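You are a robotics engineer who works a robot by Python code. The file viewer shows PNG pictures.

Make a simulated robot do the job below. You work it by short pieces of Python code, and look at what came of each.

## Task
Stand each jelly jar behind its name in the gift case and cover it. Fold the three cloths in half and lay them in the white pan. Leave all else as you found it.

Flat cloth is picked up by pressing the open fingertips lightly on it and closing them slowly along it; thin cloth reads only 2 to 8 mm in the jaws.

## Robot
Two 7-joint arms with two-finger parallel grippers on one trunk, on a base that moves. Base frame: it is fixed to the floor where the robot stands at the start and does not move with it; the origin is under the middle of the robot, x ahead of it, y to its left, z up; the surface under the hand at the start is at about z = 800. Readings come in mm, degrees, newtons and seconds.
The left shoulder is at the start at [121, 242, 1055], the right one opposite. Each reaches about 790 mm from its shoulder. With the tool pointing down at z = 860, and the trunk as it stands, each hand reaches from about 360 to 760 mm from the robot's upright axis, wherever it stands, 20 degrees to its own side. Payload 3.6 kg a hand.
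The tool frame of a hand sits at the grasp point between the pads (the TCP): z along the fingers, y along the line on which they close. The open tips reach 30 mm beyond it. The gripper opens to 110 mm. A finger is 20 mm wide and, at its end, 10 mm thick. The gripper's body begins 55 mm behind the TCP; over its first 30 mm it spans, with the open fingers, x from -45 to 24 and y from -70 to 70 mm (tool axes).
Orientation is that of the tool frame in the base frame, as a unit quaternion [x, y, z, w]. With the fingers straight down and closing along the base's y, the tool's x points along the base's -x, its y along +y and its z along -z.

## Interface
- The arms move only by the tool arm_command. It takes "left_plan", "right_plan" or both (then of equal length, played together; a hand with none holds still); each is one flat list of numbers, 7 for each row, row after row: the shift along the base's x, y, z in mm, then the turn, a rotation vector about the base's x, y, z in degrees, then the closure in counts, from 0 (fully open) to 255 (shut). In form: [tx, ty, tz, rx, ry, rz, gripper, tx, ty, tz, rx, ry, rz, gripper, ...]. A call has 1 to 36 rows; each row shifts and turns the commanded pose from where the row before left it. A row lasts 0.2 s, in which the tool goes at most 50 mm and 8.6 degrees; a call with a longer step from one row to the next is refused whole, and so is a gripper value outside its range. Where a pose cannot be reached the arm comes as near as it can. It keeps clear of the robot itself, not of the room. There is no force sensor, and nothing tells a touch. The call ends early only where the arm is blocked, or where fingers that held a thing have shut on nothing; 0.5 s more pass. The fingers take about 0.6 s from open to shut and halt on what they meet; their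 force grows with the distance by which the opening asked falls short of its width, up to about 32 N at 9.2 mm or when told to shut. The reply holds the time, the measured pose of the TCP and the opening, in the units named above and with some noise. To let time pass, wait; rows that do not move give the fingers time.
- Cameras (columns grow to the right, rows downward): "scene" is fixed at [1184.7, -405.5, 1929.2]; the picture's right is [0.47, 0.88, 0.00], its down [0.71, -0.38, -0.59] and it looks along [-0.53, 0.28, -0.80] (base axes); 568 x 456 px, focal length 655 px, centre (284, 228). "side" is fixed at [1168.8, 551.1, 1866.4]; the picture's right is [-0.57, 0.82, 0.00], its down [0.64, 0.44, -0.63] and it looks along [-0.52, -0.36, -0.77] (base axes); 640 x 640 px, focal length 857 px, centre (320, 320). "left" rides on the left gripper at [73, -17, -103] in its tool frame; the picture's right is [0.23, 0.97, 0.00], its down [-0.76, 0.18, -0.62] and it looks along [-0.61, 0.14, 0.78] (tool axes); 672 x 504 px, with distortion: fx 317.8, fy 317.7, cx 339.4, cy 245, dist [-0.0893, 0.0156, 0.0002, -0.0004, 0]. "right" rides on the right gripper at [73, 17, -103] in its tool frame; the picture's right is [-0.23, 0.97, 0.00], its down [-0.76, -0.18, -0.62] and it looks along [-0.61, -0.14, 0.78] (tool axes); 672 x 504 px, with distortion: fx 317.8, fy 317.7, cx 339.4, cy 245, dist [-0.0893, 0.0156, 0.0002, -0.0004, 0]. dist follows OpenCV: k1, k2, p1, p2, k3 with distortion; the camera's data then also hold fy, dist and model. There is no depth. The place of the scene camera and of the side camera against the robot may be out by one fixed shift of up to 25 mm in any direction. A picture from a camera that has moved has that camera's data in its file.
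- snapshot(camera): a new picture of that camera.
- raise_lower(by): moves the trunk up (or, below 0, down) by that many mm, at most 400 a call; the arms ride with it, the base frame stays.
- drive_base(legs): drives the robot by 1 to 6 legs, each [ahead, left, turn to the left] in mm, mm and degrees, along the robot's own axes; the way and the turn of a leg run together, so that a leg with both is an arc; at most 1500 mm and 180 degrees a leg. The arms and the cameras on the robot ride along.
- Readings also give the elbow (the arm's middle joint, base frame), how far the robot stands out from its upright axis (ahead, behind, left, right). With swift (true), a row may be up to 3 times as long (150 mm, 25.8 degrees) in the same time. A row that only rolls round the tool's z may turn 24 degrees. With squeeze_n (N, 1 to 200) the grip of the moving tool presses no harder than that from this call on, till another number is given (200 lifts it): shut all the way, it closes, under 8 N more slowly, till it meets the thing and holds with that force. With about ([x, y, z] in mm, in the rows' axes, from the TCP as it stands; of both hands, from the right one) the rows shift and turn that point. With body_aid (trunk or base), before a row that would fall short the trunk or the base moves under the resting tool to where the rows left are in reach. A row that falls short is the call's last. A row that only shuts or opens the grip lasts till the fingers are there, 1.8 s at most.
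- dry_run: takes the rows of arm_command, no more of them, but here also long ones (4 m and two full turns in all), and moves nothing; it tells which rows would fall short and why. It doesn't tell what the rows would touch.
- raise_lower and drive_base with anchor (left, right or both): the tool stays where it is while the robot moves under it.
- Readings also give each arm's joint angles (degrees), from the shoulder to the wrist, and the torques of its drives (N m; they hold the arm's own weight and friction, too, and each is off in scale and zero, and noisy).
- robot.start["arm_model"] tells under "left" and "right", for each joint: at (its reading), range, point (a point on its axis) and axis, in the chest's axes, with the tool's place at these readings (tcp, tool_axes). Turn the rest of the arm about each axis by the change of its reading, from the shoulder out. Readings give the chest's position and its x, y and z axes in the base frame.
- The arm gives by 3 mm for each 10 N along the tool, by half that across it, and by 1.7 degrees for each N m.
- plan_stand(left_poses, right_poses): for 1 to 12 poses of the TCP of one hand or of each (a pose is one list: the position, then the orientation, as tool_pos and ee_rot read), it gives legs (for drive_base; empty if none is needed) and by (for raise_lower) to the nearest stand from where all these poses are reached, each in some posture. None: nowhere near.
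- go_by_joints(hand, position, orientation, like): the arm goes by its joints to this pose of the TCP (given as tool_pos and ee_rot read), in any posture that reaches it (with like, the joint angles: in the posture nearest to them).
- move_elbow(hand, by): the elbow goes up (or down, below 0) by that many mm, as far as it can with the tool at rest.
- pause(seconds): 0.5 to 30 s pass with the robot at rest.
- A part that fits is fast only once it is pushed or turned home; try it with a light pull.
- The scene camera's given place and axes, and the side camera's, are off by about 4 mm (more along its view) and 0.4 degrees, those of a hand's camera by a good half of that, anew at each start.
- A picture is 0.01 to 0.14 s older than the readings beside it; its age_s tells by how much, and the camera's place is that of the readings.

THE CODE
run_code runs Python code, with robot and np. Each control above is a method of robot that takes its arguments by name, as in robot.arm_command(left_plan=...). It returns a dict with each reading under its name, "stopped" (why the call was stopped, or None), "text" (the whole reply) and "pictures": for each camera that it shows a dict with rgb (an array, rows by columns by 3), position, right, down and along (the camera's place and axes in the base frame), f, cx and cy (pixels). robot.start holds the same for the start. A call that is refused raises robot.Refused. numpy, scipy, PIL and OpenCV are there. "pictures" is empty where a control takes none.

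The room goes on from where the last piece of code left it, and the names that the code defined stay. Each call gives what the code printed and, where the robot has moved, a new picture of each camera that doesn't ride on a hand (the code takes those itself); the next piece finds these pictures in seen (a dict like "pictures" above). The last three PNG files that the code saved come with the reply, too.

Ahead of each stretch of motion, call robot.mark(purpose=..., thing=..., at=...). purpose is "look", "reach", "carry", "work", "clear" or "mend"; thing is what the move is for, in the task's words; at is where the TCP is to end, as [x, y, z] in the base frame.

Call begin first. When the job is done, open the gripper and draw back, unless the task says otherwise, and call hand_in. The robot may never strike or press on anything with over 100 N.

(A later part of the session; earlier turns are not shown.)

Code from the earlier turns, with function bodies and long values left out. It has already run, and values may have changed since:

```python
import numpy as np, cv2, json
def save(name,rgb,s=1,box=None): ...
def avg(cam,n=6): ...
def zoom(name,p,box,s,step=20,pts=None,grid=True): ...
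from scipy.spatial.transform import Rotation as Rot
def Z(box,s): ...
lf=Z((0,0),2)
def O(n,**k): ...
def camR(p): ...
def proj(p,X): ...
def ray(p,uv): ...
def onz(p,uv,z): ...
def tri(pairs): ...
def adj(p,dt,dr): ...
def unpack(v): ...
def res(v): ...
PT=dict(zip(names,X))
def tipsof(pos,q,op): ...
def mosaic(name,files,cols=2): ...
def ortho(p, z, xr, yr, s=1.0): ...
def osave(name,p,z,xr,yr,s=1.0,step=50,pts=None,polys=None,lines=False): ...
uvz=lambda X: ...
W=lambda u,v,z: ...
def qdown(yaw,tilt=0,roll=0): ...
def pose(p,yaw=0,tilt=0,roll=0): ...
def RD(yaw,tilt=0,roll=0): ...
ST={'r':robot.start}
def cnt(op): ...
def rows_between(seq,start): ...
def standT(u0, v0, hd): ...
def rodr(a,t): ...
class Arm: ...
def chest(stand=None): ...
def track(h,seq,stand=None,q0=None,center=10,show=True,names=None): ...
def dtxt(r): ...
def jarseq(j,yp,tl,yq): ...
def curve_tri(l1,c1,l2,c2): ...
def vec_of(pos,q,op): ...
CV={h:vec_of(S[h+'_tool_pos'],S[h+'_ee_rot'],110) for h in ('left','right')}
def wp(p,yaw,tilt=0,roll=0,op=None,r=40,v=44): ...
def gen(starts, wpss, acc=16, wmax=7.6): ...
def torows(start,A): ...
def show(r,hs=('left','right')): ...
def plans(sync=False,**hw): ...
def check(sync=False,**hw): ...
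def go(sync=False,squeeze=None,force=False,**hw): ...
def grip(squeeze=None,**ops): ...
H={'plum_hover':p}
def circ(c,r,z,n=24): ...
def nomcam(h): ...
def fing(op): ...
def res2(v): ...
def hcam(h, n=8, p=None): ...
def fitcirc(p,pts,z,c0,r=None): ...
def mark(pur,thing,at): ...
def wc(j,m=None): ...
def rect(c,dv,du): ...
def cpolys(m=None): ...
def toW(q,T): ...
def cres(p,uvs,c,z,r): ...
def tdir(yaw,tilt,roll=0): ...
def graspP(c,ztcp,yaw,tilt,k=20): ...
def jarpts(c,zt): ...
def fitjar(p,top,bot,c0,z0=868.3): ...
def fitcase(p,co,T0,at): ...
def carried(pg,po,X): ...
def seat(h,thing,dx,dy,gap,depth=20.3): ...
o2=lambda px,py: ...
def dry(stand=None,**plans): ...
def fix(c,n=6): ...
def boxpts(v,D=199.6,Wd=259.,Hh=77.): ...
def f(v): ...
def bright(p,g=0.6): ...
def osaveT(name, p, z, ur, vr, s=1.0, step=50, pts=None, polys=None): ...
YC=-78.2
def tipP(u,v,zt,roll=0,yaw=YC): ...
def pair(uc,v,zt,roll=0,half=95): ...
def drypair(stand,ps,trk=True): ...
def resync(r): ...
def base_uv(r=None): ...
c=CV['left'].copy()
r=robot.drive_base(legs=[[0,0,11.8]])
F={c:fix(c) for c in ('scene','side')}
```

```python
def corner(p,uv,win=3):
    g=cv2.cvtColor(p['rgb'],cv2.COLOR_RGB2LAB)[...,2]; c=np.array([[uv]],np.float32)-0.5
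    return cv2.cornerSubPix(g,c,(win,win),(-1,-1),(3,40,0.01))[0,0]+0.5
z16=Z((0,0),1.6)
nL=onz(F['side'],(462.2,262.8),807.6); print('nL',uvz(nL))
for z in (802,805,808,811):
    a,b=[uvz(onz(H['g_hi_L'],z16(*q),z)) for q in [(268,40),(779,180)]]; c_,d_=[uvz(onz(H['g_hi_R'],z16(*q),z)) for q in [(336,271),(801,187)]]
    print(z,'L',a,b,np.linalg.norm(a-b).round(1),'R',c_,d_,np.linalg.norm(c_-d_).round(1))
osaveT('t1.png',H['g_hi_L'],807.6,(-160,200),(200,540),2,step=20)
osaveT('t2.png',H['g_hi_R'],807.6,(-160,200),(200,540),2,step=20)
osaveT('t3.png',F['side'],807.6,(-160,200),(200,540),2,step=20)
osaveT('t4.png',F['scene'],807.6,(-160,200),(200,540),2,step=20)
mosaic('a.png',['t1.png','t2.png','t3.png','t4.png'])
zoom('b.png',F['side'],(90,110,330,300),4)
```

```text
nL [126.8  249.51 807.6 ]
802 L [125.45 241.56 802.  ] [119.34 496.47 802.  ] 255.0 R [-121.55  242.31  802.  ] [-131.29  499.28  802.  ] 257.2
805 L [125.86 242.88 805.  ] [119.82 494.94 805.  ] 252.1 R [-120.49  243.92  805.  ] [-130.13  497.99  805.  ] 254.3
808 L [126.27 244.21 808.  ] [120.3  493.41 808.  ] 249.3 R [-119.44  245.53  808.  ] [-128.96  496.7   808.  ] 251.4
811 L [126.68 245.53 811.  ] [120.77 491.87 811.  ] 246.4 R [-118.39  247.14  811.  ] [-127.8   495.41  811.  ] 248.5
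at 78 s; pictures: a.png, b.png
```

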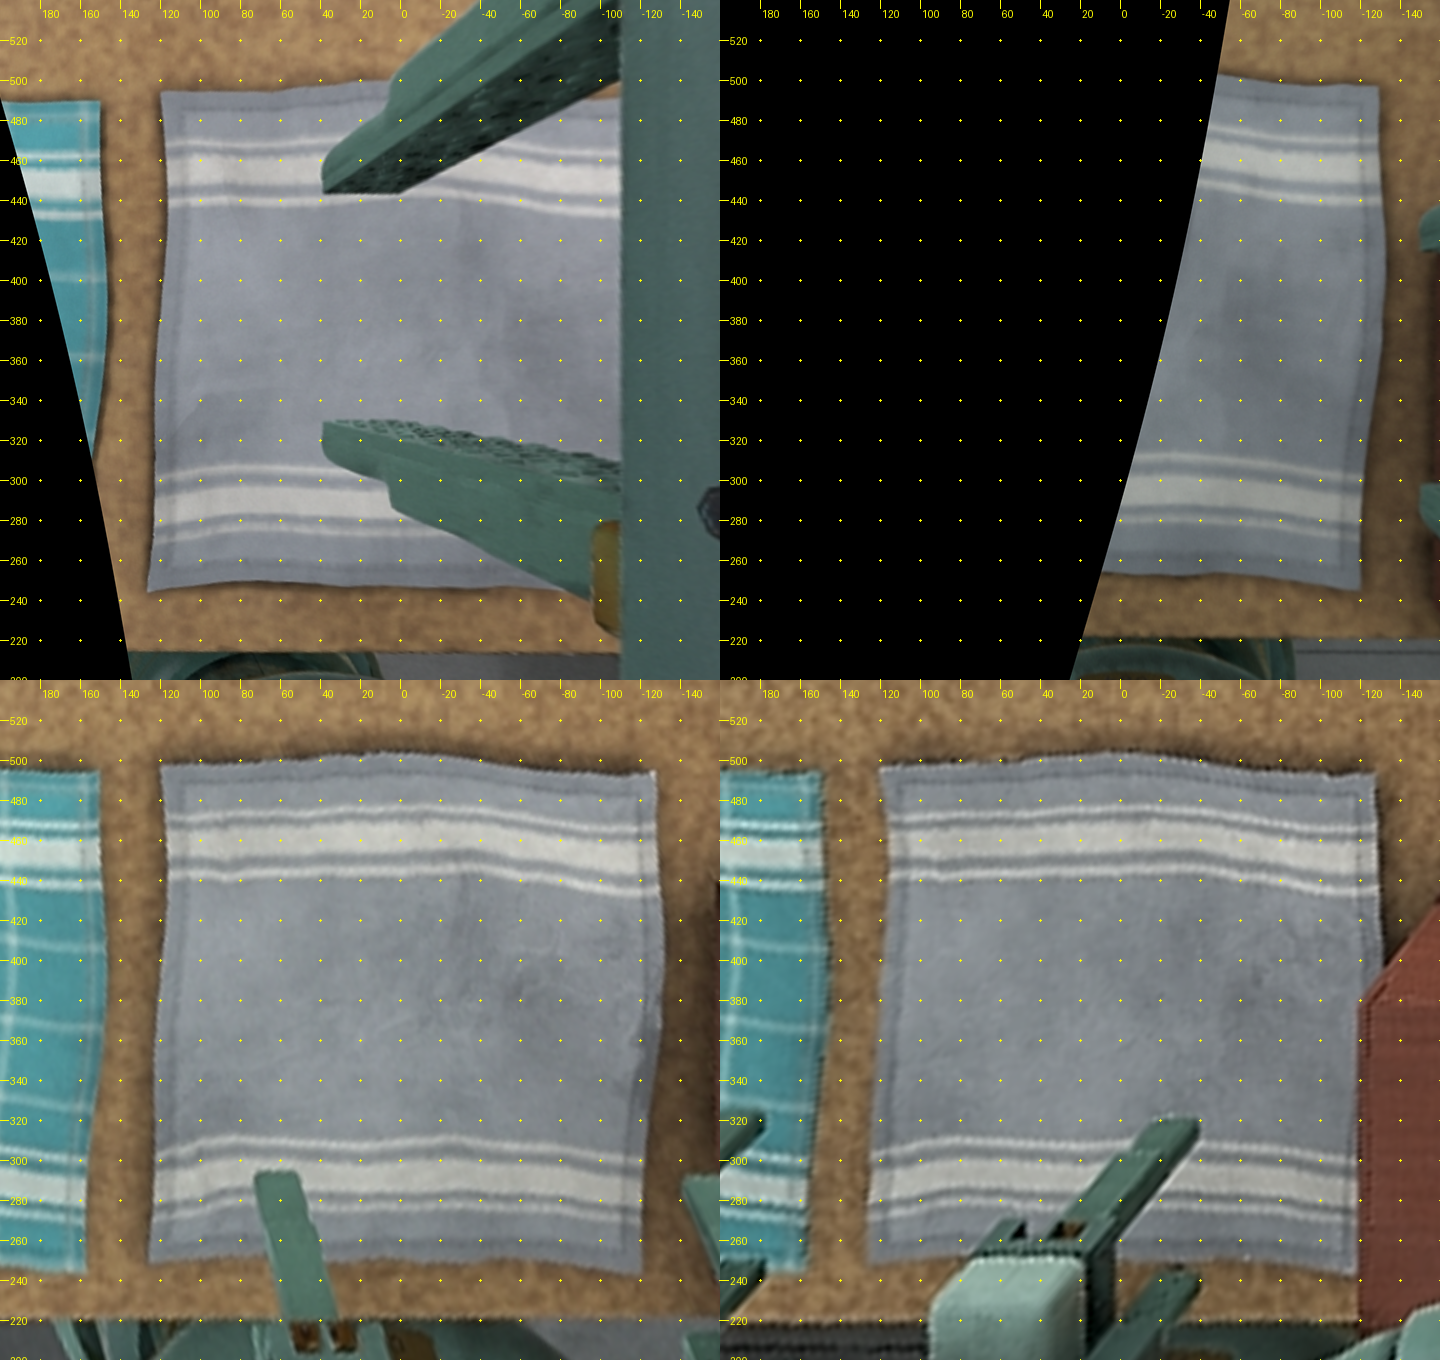

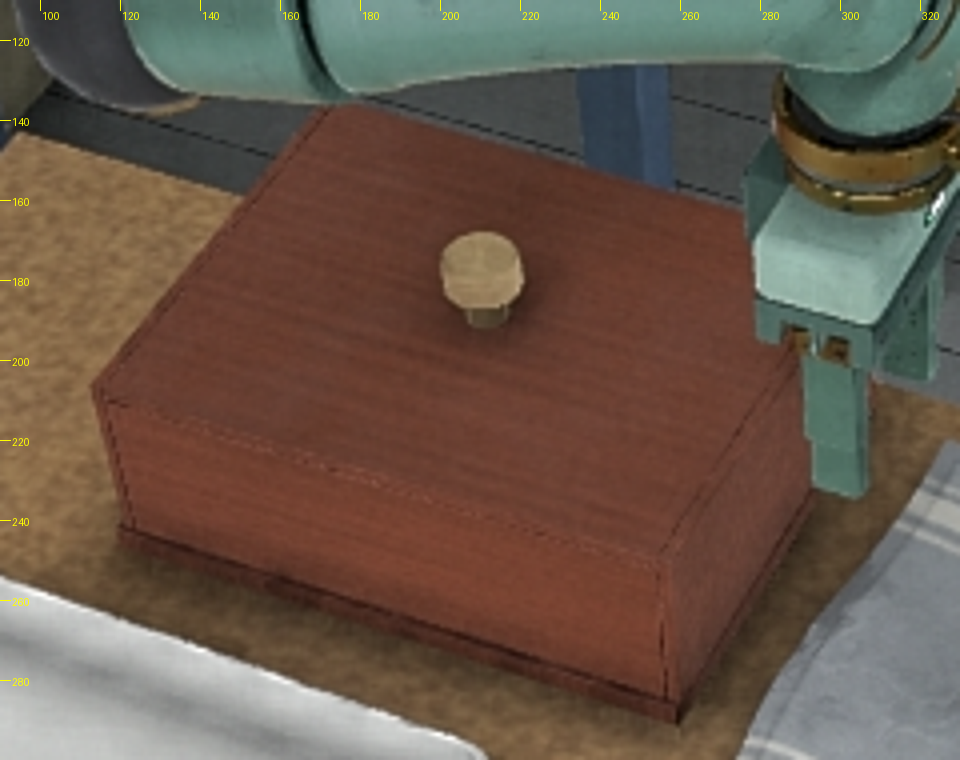

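```python
def twp(u,v,zt,roll=0,op=None,yaw=YC,**k): 
    if 'vel' in k: k['v']=k.pop('vel')
    return wp(tipP(u,v,zt,roll,yaw),yaw,0,roll,op=op,**k)
mark('reach','grey cloth',W(91,371.5,837))
r=go(sync=True,left=[twp(91,371.5,822,r=5,vel=40),twp(91,371.5,806.5,vel=7)],right=[twp(-98,372.3,822,r=5),twp(-98,372.3,807.5)])
H['g_lo_L']=hcam('left'); H['g_lo_R']=hcam('right')
zoom('a.png',H['g_lo_L'],(150,40,520,300),3); zoom('b.png',H['g_lo_R'],(150,40,520,300),3)
print(H['g_lo_L']['tool'][0],H['g_lo_R']['tool'][0])
```

```text
7 rows: every row is in reach
left meas [344.7  165.7  836.   -78.07  -0.09  -0.07  56.1 ] cmd [345.04 165.05 836.5  -78.2    0.     0.    56.  ] q [  96.   31.  -86.  133.  122. -117.   51.] tau [14.23, 0.23, 4.4, 2.1, -0.1, 0.09, -0.29]
right meas [384.6  -19.1  837.6  -78.07  -0.     0.    57.8 ] cmd [384.47 -19.8  837.5  -78.2    0.     0.    56.  ] q [  97.   33.  -87.  134. -135.  116.  -28.] tau [11.75, 0.76, 5.75, -0.51, -0.13, -0.15, 0.21]
t 79.7 stopped None base [-1.1, -0.6, 12.2] chest [100.8, 21.3, 1059.6] [0.9378, 0.1987, -0.2847]
[344.28 165.65 836.44] [384.53 -19.21 836.43]
at 80 s; pictures: scene, side, a.png, b.png
```

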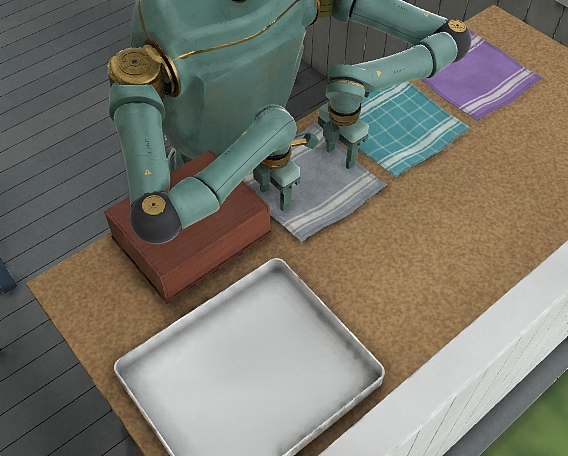

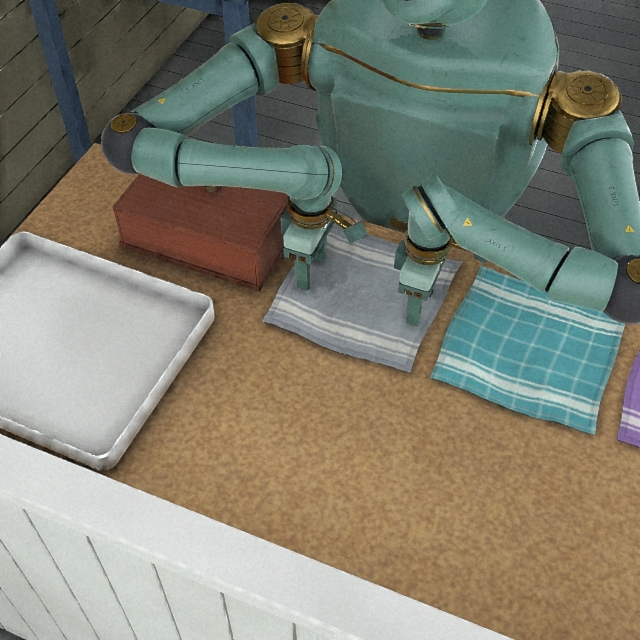

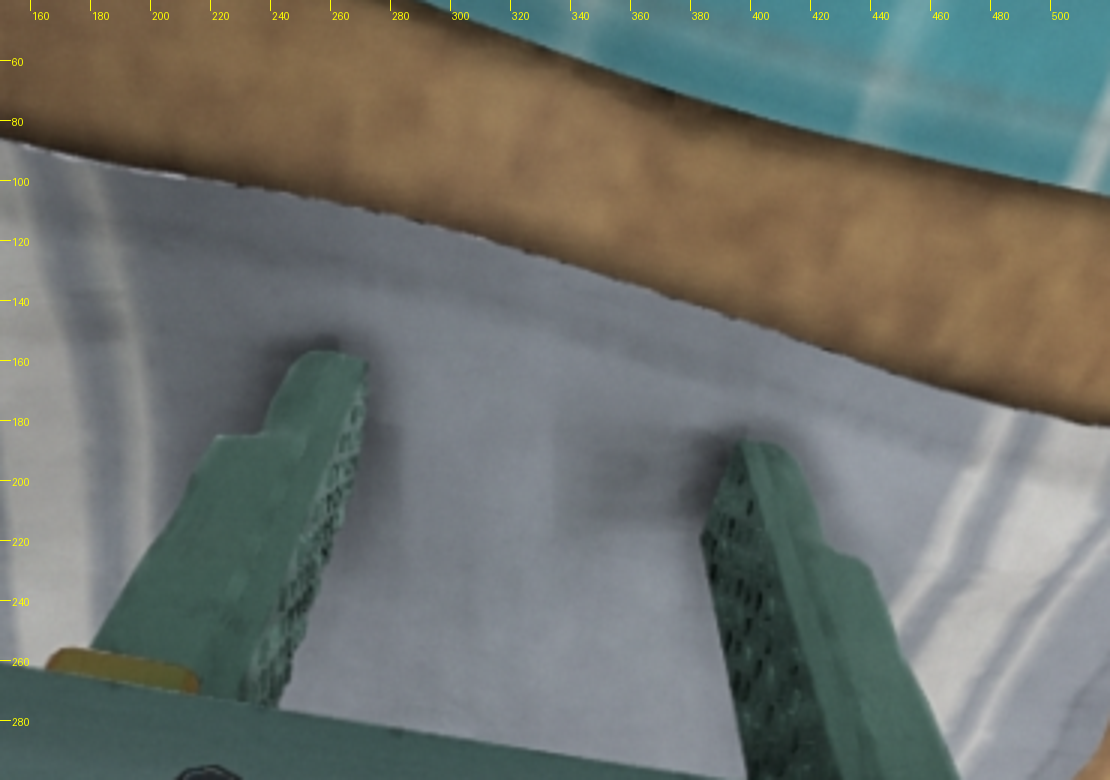

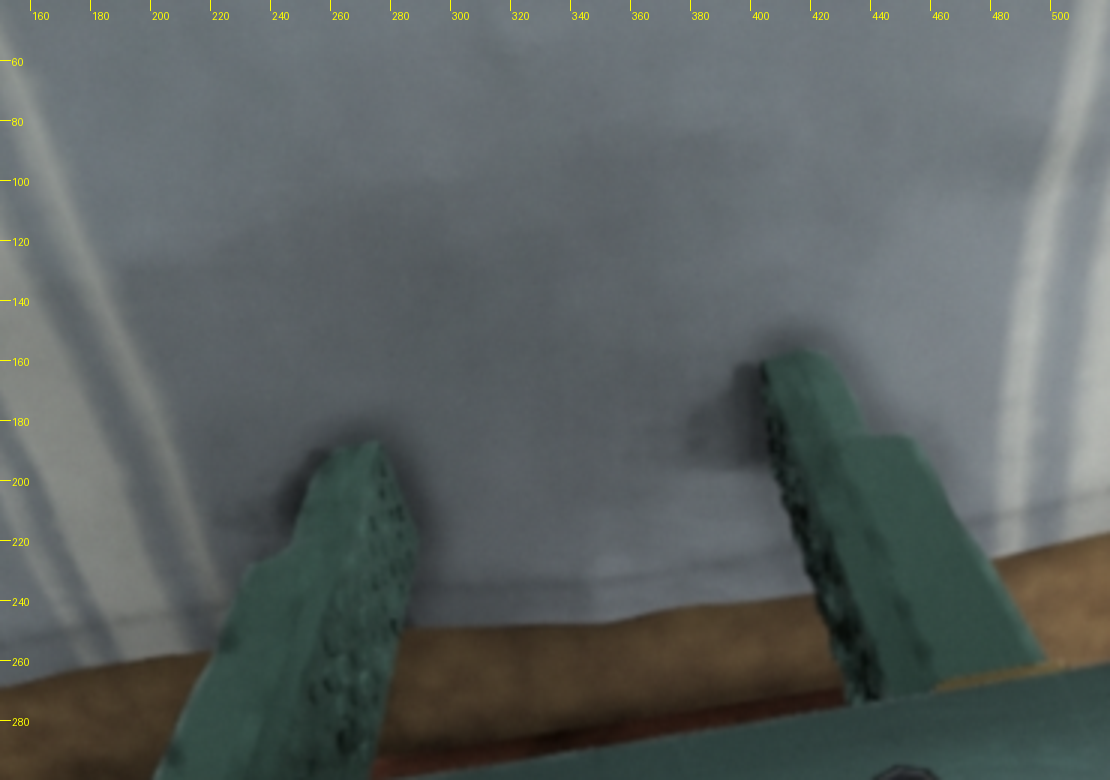

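```python
def TT(p):
    Rz=Rot.from_euler('z',-11.8,degrees=True).as_matrix(); q=dict(p); q['position']=Rz@p['position']
    for k in ('right','down','along'): q[k]=Rz@p[k]
    return q
def stripe_v(p,u0,u1,z,vc):
    # positions along v of the two inner thin stripes
    im=ortho(TT(p),z,(vc-110,vc+110),(u0,u1),4).astype(float).mean(2).mean(1); v=vc+110-(np.arange(len(im))+0.5)/4
    from scipy.ndimage import gaussian_filter1d
    d=gaussian_filter1d(im,3)-gaussian_filter1d(im,14); out=[]
    for lo,hi in ((vc-73,vc-58),(vc+58,vc+73)):
        m=(v>lo)&(v<hi); out.append(v[m][np.argmax(d[m])])
    return np.array(out)
for z in (802,804,806,808,810):
    a=stripe_v(H['g_hi_L'],100,112,z,372); b=stripe_v(H['g_lo_L'],100,112,z,372); c_=stripe_v(H['g_hi_R'],-92,-80,z,372); d_=stripe_v(H['g_lo_R'],-92,-80,z,372)
    print(z,'L',a,np.diff(a),b,np.diff(b),'R',c_,np.diff(c_),d_,np.diff(d_))
print(np.diff(stripe_v(F['scene'],100,112,807.6,374)),np.diff(stripe_v(F['scene'],-92,-80,807.6,372)))
```

```text
802 L [302.12 441.38] [139.25] [302.38 443.12] [140.75] R [304.38 442.88] [138.5] [305.38 444.88] [139.5]
804 L [302.62 440.62] [138.] [303.62 441.88] [138.25] R [304.88 442.38] [137.5] [306.38 443.88] [137.5]
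806 L [303.12 440.12] [137.] [304.62 440.62] [136.] R [305.38 441.88] [136.5] [307.38 442.88] [135.5]
808 L [303.62 439.38] [135.75] [305.62 439.38] [133.75] R [305.88 441.38] [135.5] [308.62 442.12] [133.5]
810 L [304.12 438.88] [134.75] [306.62 438.38] [131.75] R [306.62 440.88] [134.25] [309.62 441.12] [131.5]
[136.75] [134.25]
at 80 s; pictures: none, as the robot has not moved
```

```python
r=go(sync=True,left=[twp(91,372.7,802.3,vel=4)],right=[twp(-98,374.5,803.3)])
print(hcam('left')['tool'][0],hcam('right')['tool'][0])
```

```text
2 rows: every row is in reach
left meas [345.8  166.   832.1  -78.07  -0.09  -0.07  56.1 ] cmd [346.21 165.29 832.3  -78.2    0.     0.    56.  ] q [  95.   31.  -86.  133.  121. -117.   50.] tau [14.7, 0.18, 4.29, 2.21, -0.06, 0.02, -0.23]
right meas [386.5  -18.9  834.1  -78.07  -0.     0.    54.8 ] cmd [386.63 -19.35 833.3  -78.2    0.     0.    56.  ] q [  97.   33.  -87.  134. -136.  115.  -28.] tau [11.49, -0.33, 4.88, -0.72, -0.18, -0.16, 0.15]
t 80.7 stopped None base [-1.1, -0.6, 12.2] chest [100.5, 21.3, 1059.7] [0.9379, 0.1987, -0.2844]
[345.34 166.03 832.5 ] [386.43 -19.29 833.22]
at 81 s; pictures: scene, side
```

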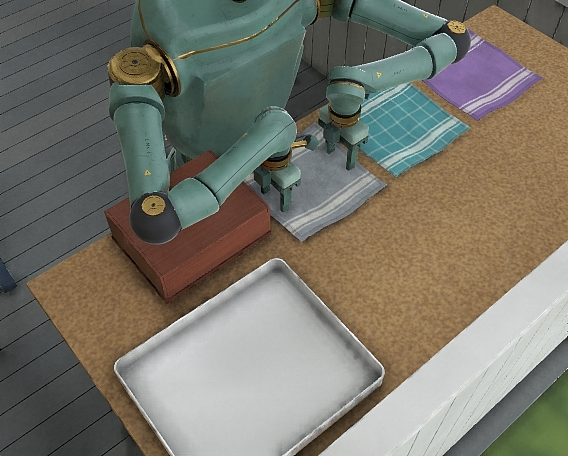

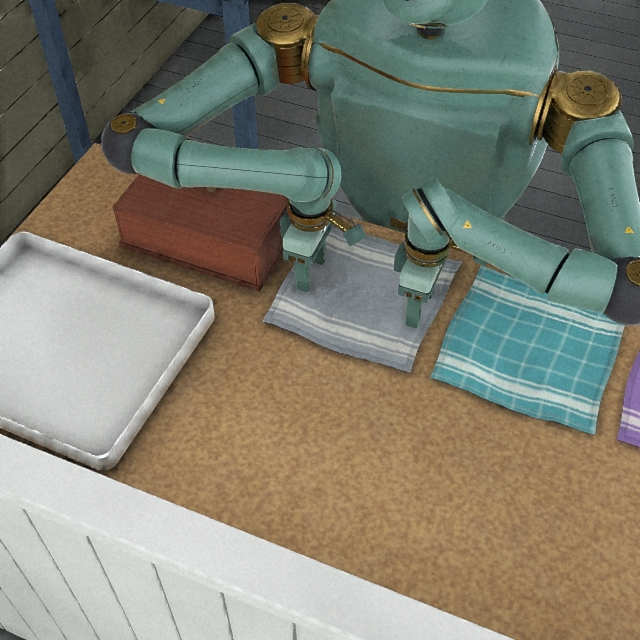

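```python
def pinch(dzl,dzr,ops=(49,42,35,28,21,14,0)):
    As={}
    for h,dz in (('left',dzl),('right',dzr)):
        c=CV[h].copy(); c[2]-=dz; rows=[c.copy()] if (dzl or dzr) else []
        for o in ops: c=c.copy(); c[6]=o; rows.append(c)
        As[h]=np.array(rows)
    return go(squeeze=32,force=True,**As)
mark('work','grey cloth',CV['left'][:3])
r=pinch(2.0,1.3)
H['g_p_L']=hcam('left'); H['g_p_R']=hcam('right'); F={c:fix(c) for c in ('scene','side')}
zoom('a.png',H['g_p_L'],(100,0,580,320),2.4); zoom('b.png',H['g_p_R'],(100,0,580,320),2.4); zoom('c.png',F['side'],(240,190,490,390),4.5)
```

```text
left meas [345.2  165.5  831.5  -78.07  -0.09  -0.07   0.  ] cmd [346.21 165.29 830.3  -78.2    0.     0.     0.  ] q [  95.   31.  -86.  133.  121. -117.   50.] tau [13.43, 0.2, 3.69, 1.53, -0.42, -0.15, -0.24]
right meas [386.3  -18.5  834.   -78.07   0.27   0.22   5.  ] cmd [386.63 -19.35 832.   -78.2    0.     0.     0.  ] q [  97.   33.  -87.  133. -136.  115.  -28.] tau [10.89, 0.43, 4.93, -0.76, -0.16, -0.1, 0.2]
t 87.8 stopped None base [-1.1, -0.6, 12.2] chest [100.1, 21.2, 1059.6] [0.938, 0.1987, -0.284]
at 88 s; pictures: scene, side, a.png, b.png, c.png
```

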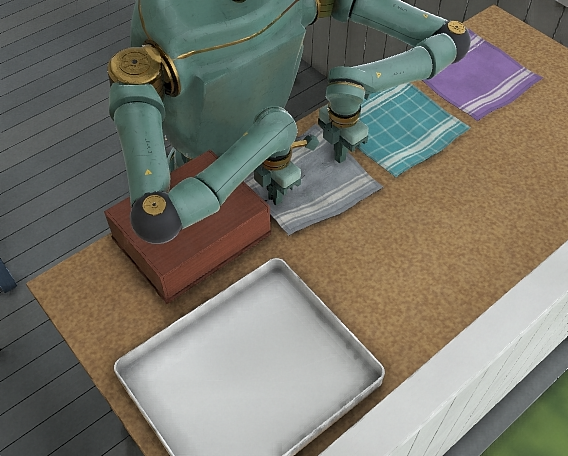

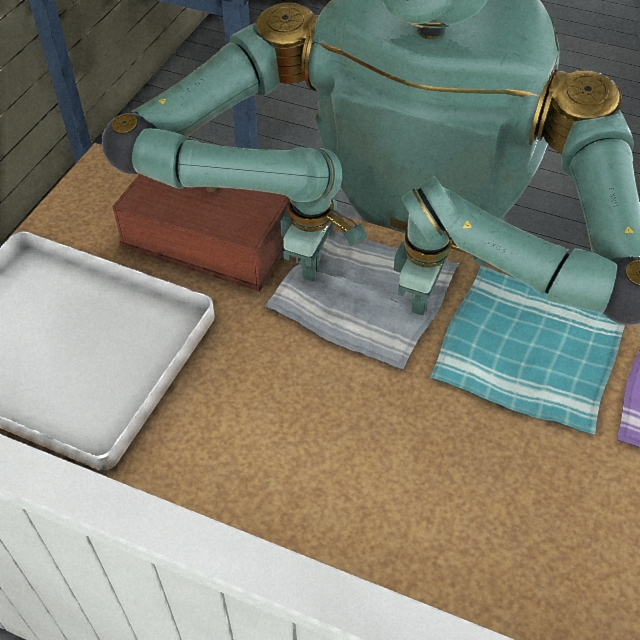

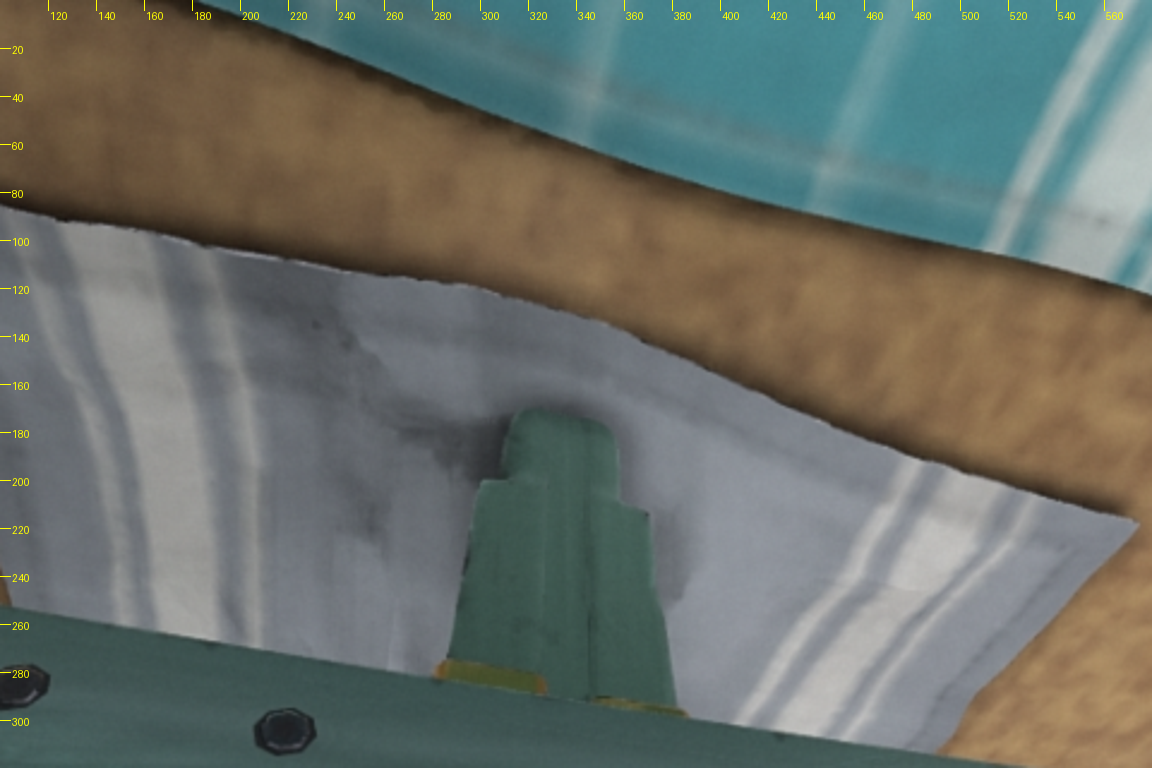

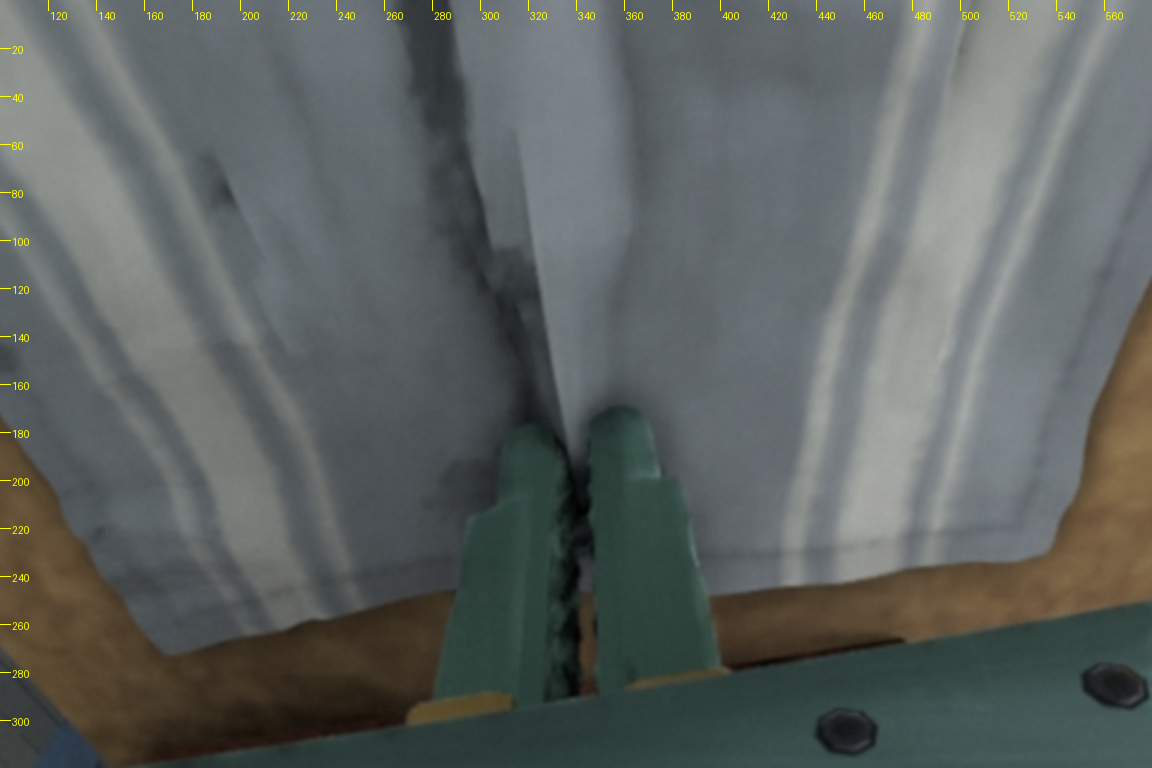

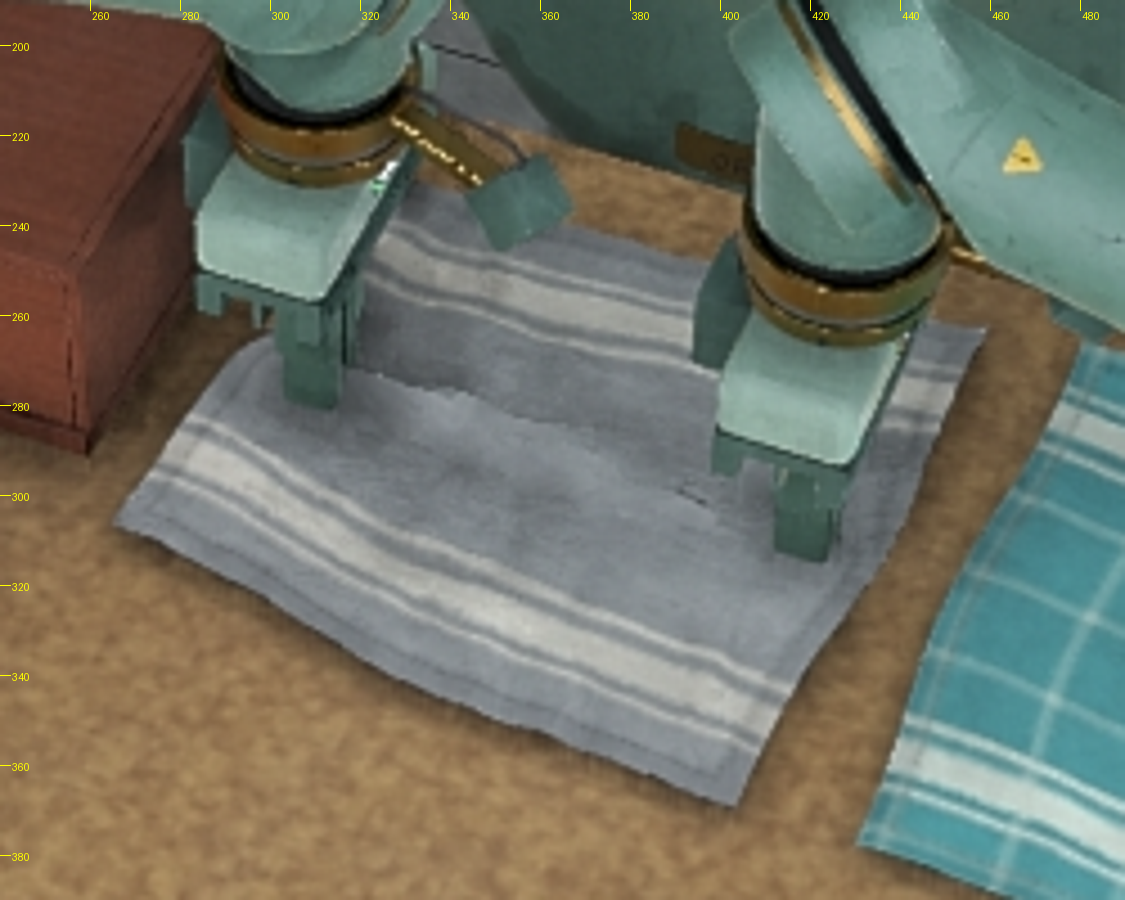

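```python
osaveT('t1.png',H['g_p_L'],805.5,(-160,200),(200,540),2,step=20)
osaveT('t2.png',H['g_p_R'],805.5,(-160,200),(200,540),2,step=20)
osaveT('t3.png',F['side'],807.6,(-160,200),(200,540),2,step=20)
osaveT('t4.png',F['scene'],807.6,(-160,200),(200,540),2,step=20)
mosaic('a.png',['t1.png','t2.png','t3.png','t4.png'])
print(H['g_p_L']['tool'][0],H['g_p_R']['tool'][0])
```

```text
[344.61 165.46 831.81] [386.14 -18.8  833.01]
at 88 s; pictures: a.png
```

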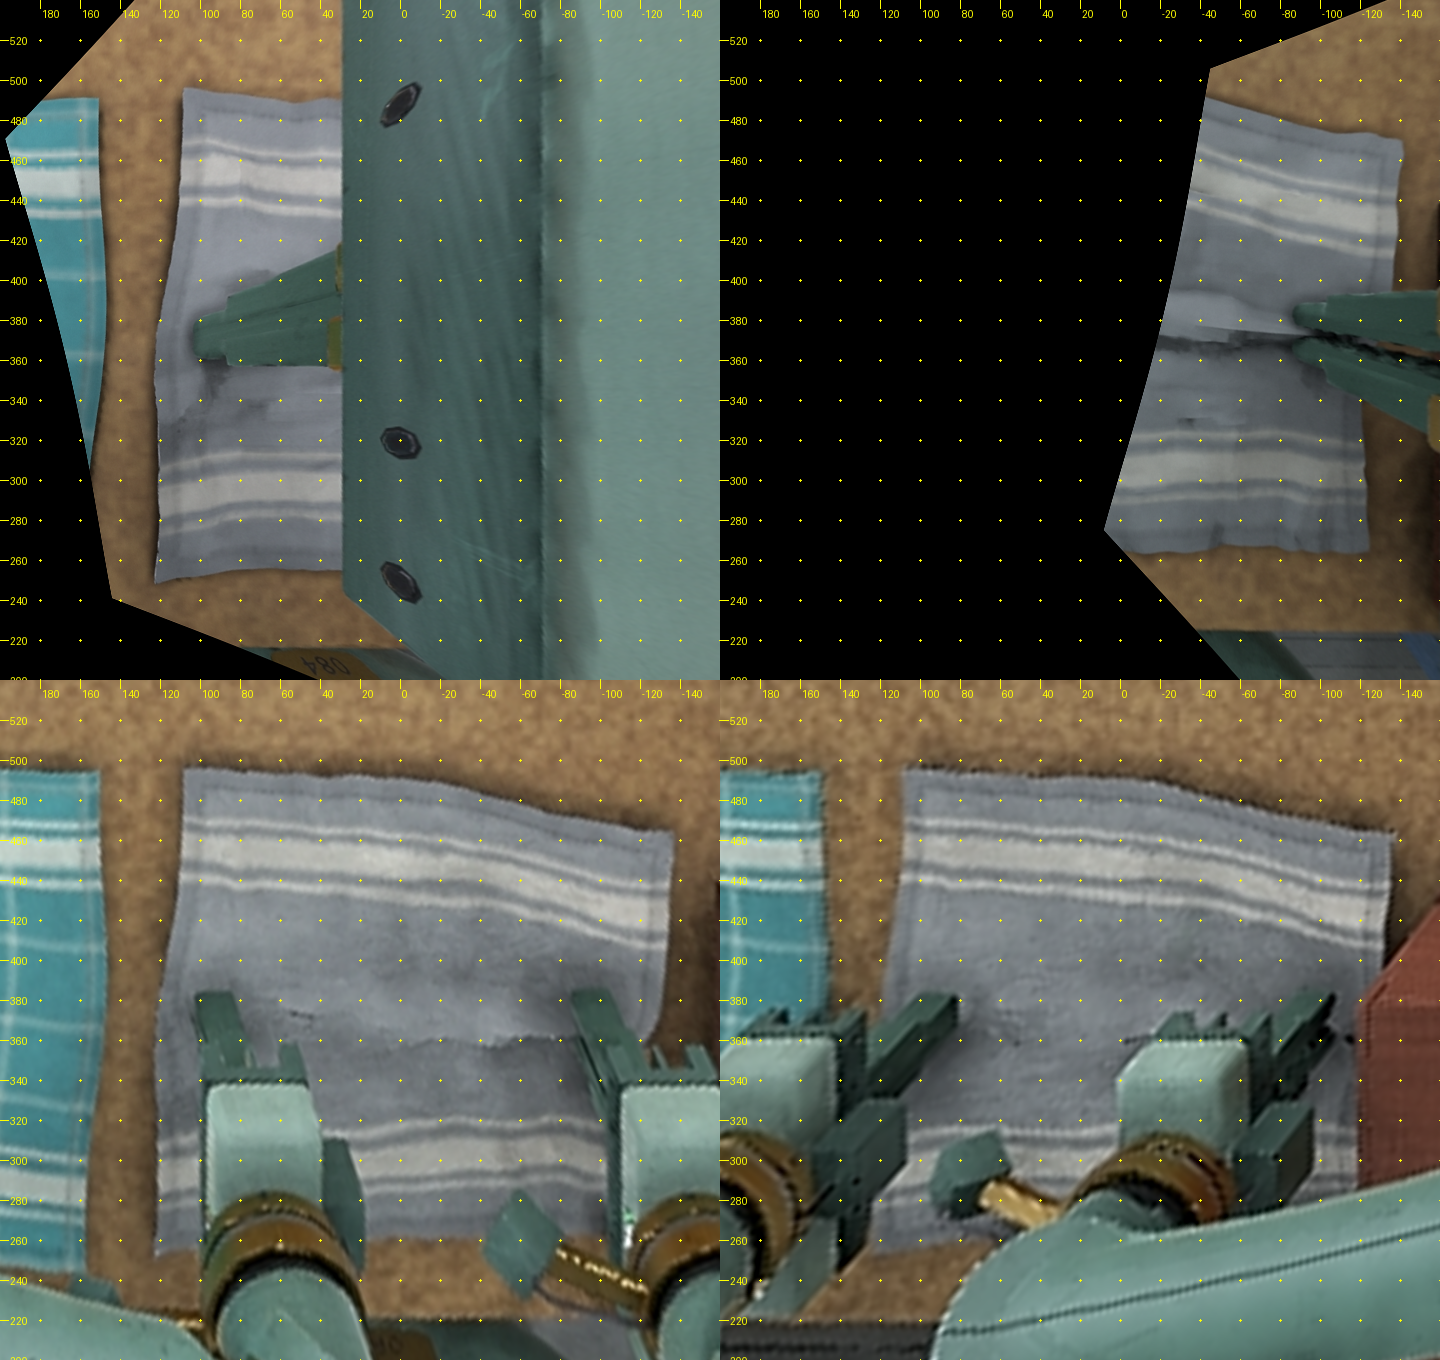

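```python
mark('mend','grey cloth',W(90,374,829))
c=CV['left'].copy()
def row(u,v,zt,op,roll=0): return np.array([*tipP(u,v,zt,roll),YC,0,roll,op])
A=np.array([row(91,373,808,0),row(90.5,373.5,814,0),row(90,374,815,30),row(90,374,814,60),row(90,374,808,60),row(90,374,803,60),row(90,374,798.3,60)])
r=go(left=A,force=True)
H['g_p2_L']=hcam('left'); zoom('a.png',H['g_p2_L'],(100,0,580,320),2.4); print(H['g_p2_L']['tool'][0])
```

```text
left meas [347.4  165.1  831.3  -78.07  -0.02  -0.16  60.1 ] cmd [347.69 164.58 828.3  -78.2    0.     0.    60.  ] q [  94.   31.  -85.  132.  121. -118.   50.] tau [11.49, -1.15, 1.86, 1.88, 0.07, 0.39, -0.13]
t 89.5 stopped None base [-1.1, -0.6, 12.2] chest [99.9, 21.3, 1060.5] [0.9383, 0.1988, -0.283]
[347.2  165.07 831.77]
at 90 s; pictures: scene, side, a.png
```

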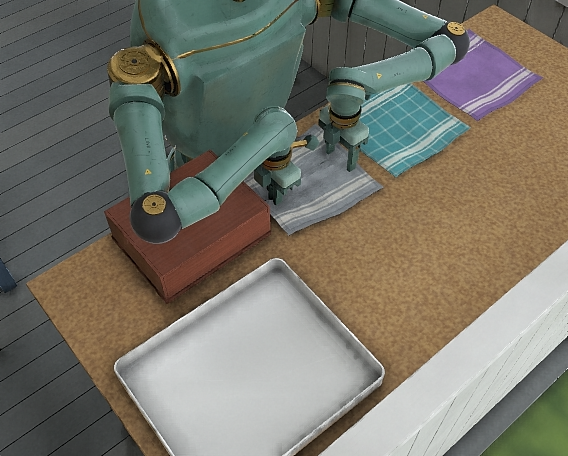

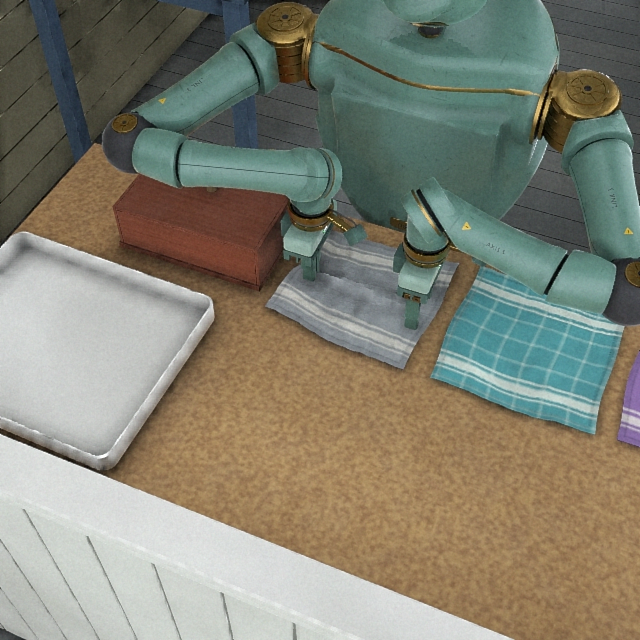

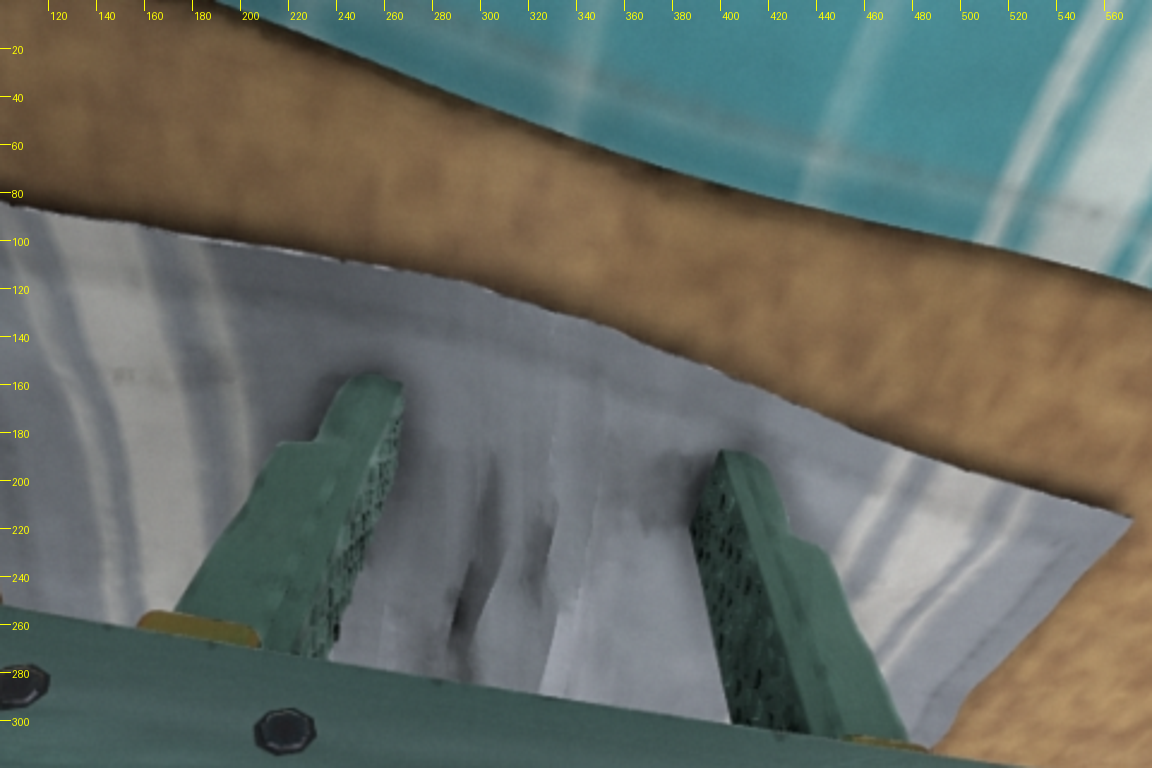

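```python
c=CV['left'].copy(); A=np.array([np.r_[c[:6],o] for o in (52,44,36,28,21,14,0)])
r=go(left=A,force=True); print(r['right_opening'])
H['g_p3_L']=hcam('left'); F={c:fix(c) for c in ('scene','side')}
zoom('a.png',H['g_p3_L'],(100,0,580,320),2.4); zoom('c.png',F['side'],(240,190,490,390),4.5)
osaveT('t1.png',H['g_p3_L'],804,(-160,200),(200,540),2,step=20)
osaveT('t3.png',F['side'],807.6,(-160,200),(200,540),2,step=20)
mosaic('b.png',['t1.png','t3.png'])
```

```text
left meas [347.2  165.   831.2  -78.07  -0.02  -0.16   2.5 ] cmd [347.69 164.58 828.3  -78.2    0.     0.     0.  ] q [  94.   31.  -85.  132.  121. -118.   50.] tau [12.16, -0.56, 2.04, 1.35, -0.27, 0.02, -0.26]
t 92.7 stopped None base [-1.1, -0.6, 12.2] chest [99.8, 21.3, 1060.3] [0.9383, 0.1988, -0.283]
4.8
at 93 s; pictures: scene, side, a.png, c.png, b.png
```

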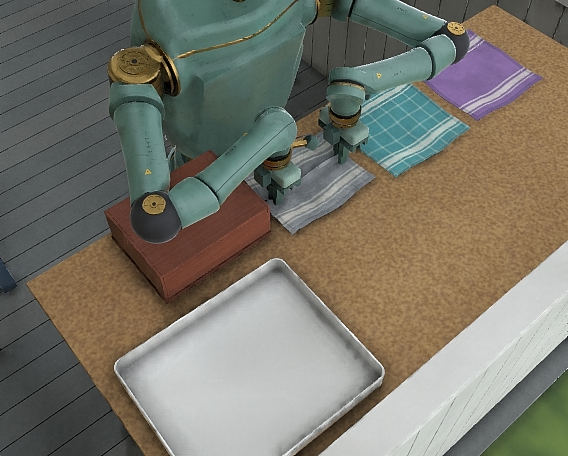

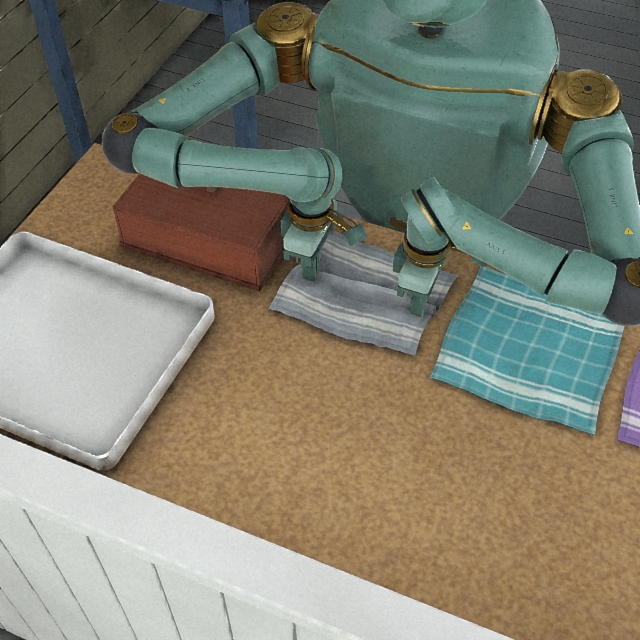

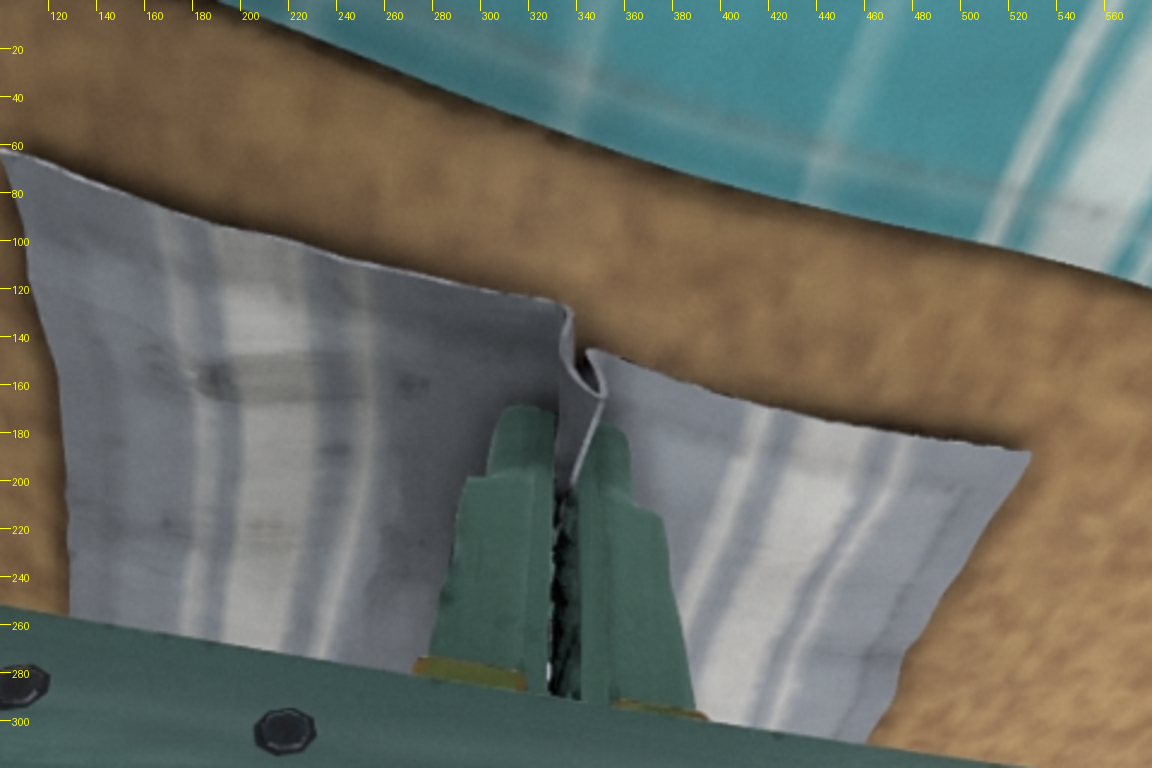

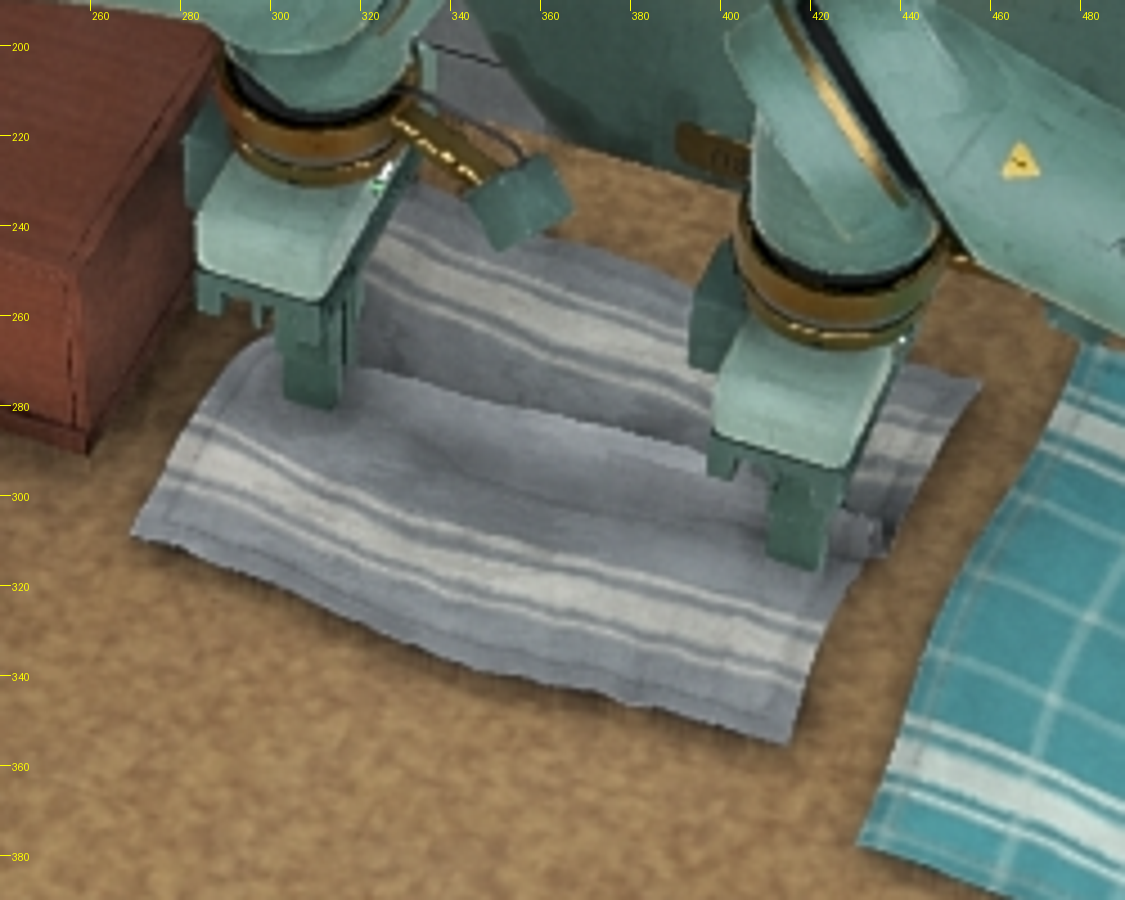

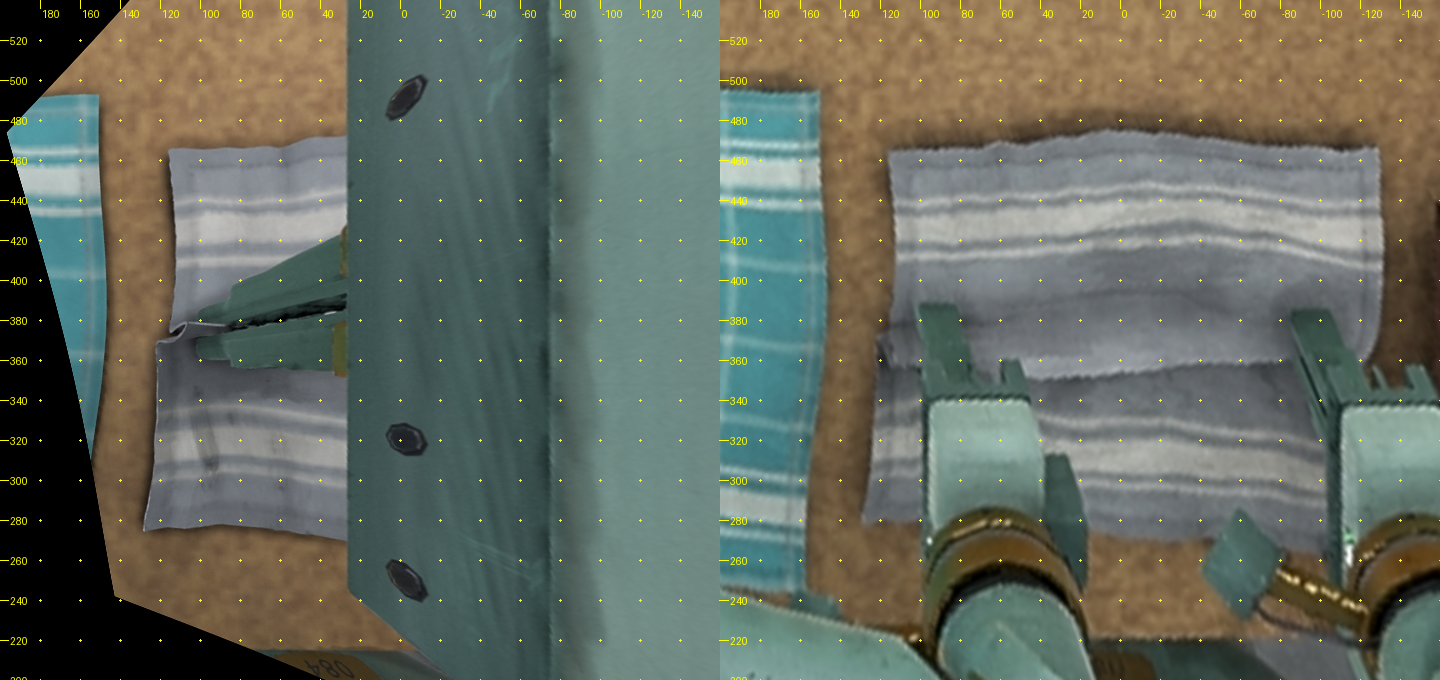

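```python
mark('work','grey cloth',W(90,620,1000))
r=go(sync=True,left=[twp(90,374,925,r=30,vel=25),twp(60,620,970,roll=10,vel=34)],right=[twp(-98,374.5,927),twp(-128,620,972,roll=10)])
H['g_h_L']=hcam('left'); H['g_h_R']=hcam('right'); F={c:fix(c) for c in ('scene','side')}
zoom('t1.png',H['g_h_L'],(130,0,540,320),1.7); zoom('t2.png',H['g_h_R'],(130,0,540,320),1.7); mosaic('a.png',['t1.png','t2.png'])
zoom('b.png',F['side'],(120,200,380,440),4); zoom('c.png',F['scene'],(260,130,460,330),5)
```

```text
14 rows: every row is in reach
left meas [589.3  185.   999.4  -78.29   0.17   9.6    2.5 ] cmd [589.53 184.45 999.54 -78.2    0.    10.     0.  ] q [ 111.   13.  -72.   74.  130. -132.   18.] tau [19.42, 0.86, 4.75, 1.18, -0.42, -0.13, -0.28]
right meas [ 628.4     1.   1001.8   -78.16   -0.2     9.89    2.2 ] cmd [ 627.97    0.43 1001.54  -78.2     0.     10.      0.  ] q [ 120.   26.  -87.   82. -126.  118.  -73.] tau [16.32, 0.83, 5.99, -1.64, -0.44, -0.21, 0.21]
t 96.0 stopped None base [-1.1, -0.6, 12.2] chest [100.3, 21.2, 1060.3] [0.9382, 0.1988, -0.2834]
at 97 s; pictures: scene, side, a.png, b.png, c.png
```

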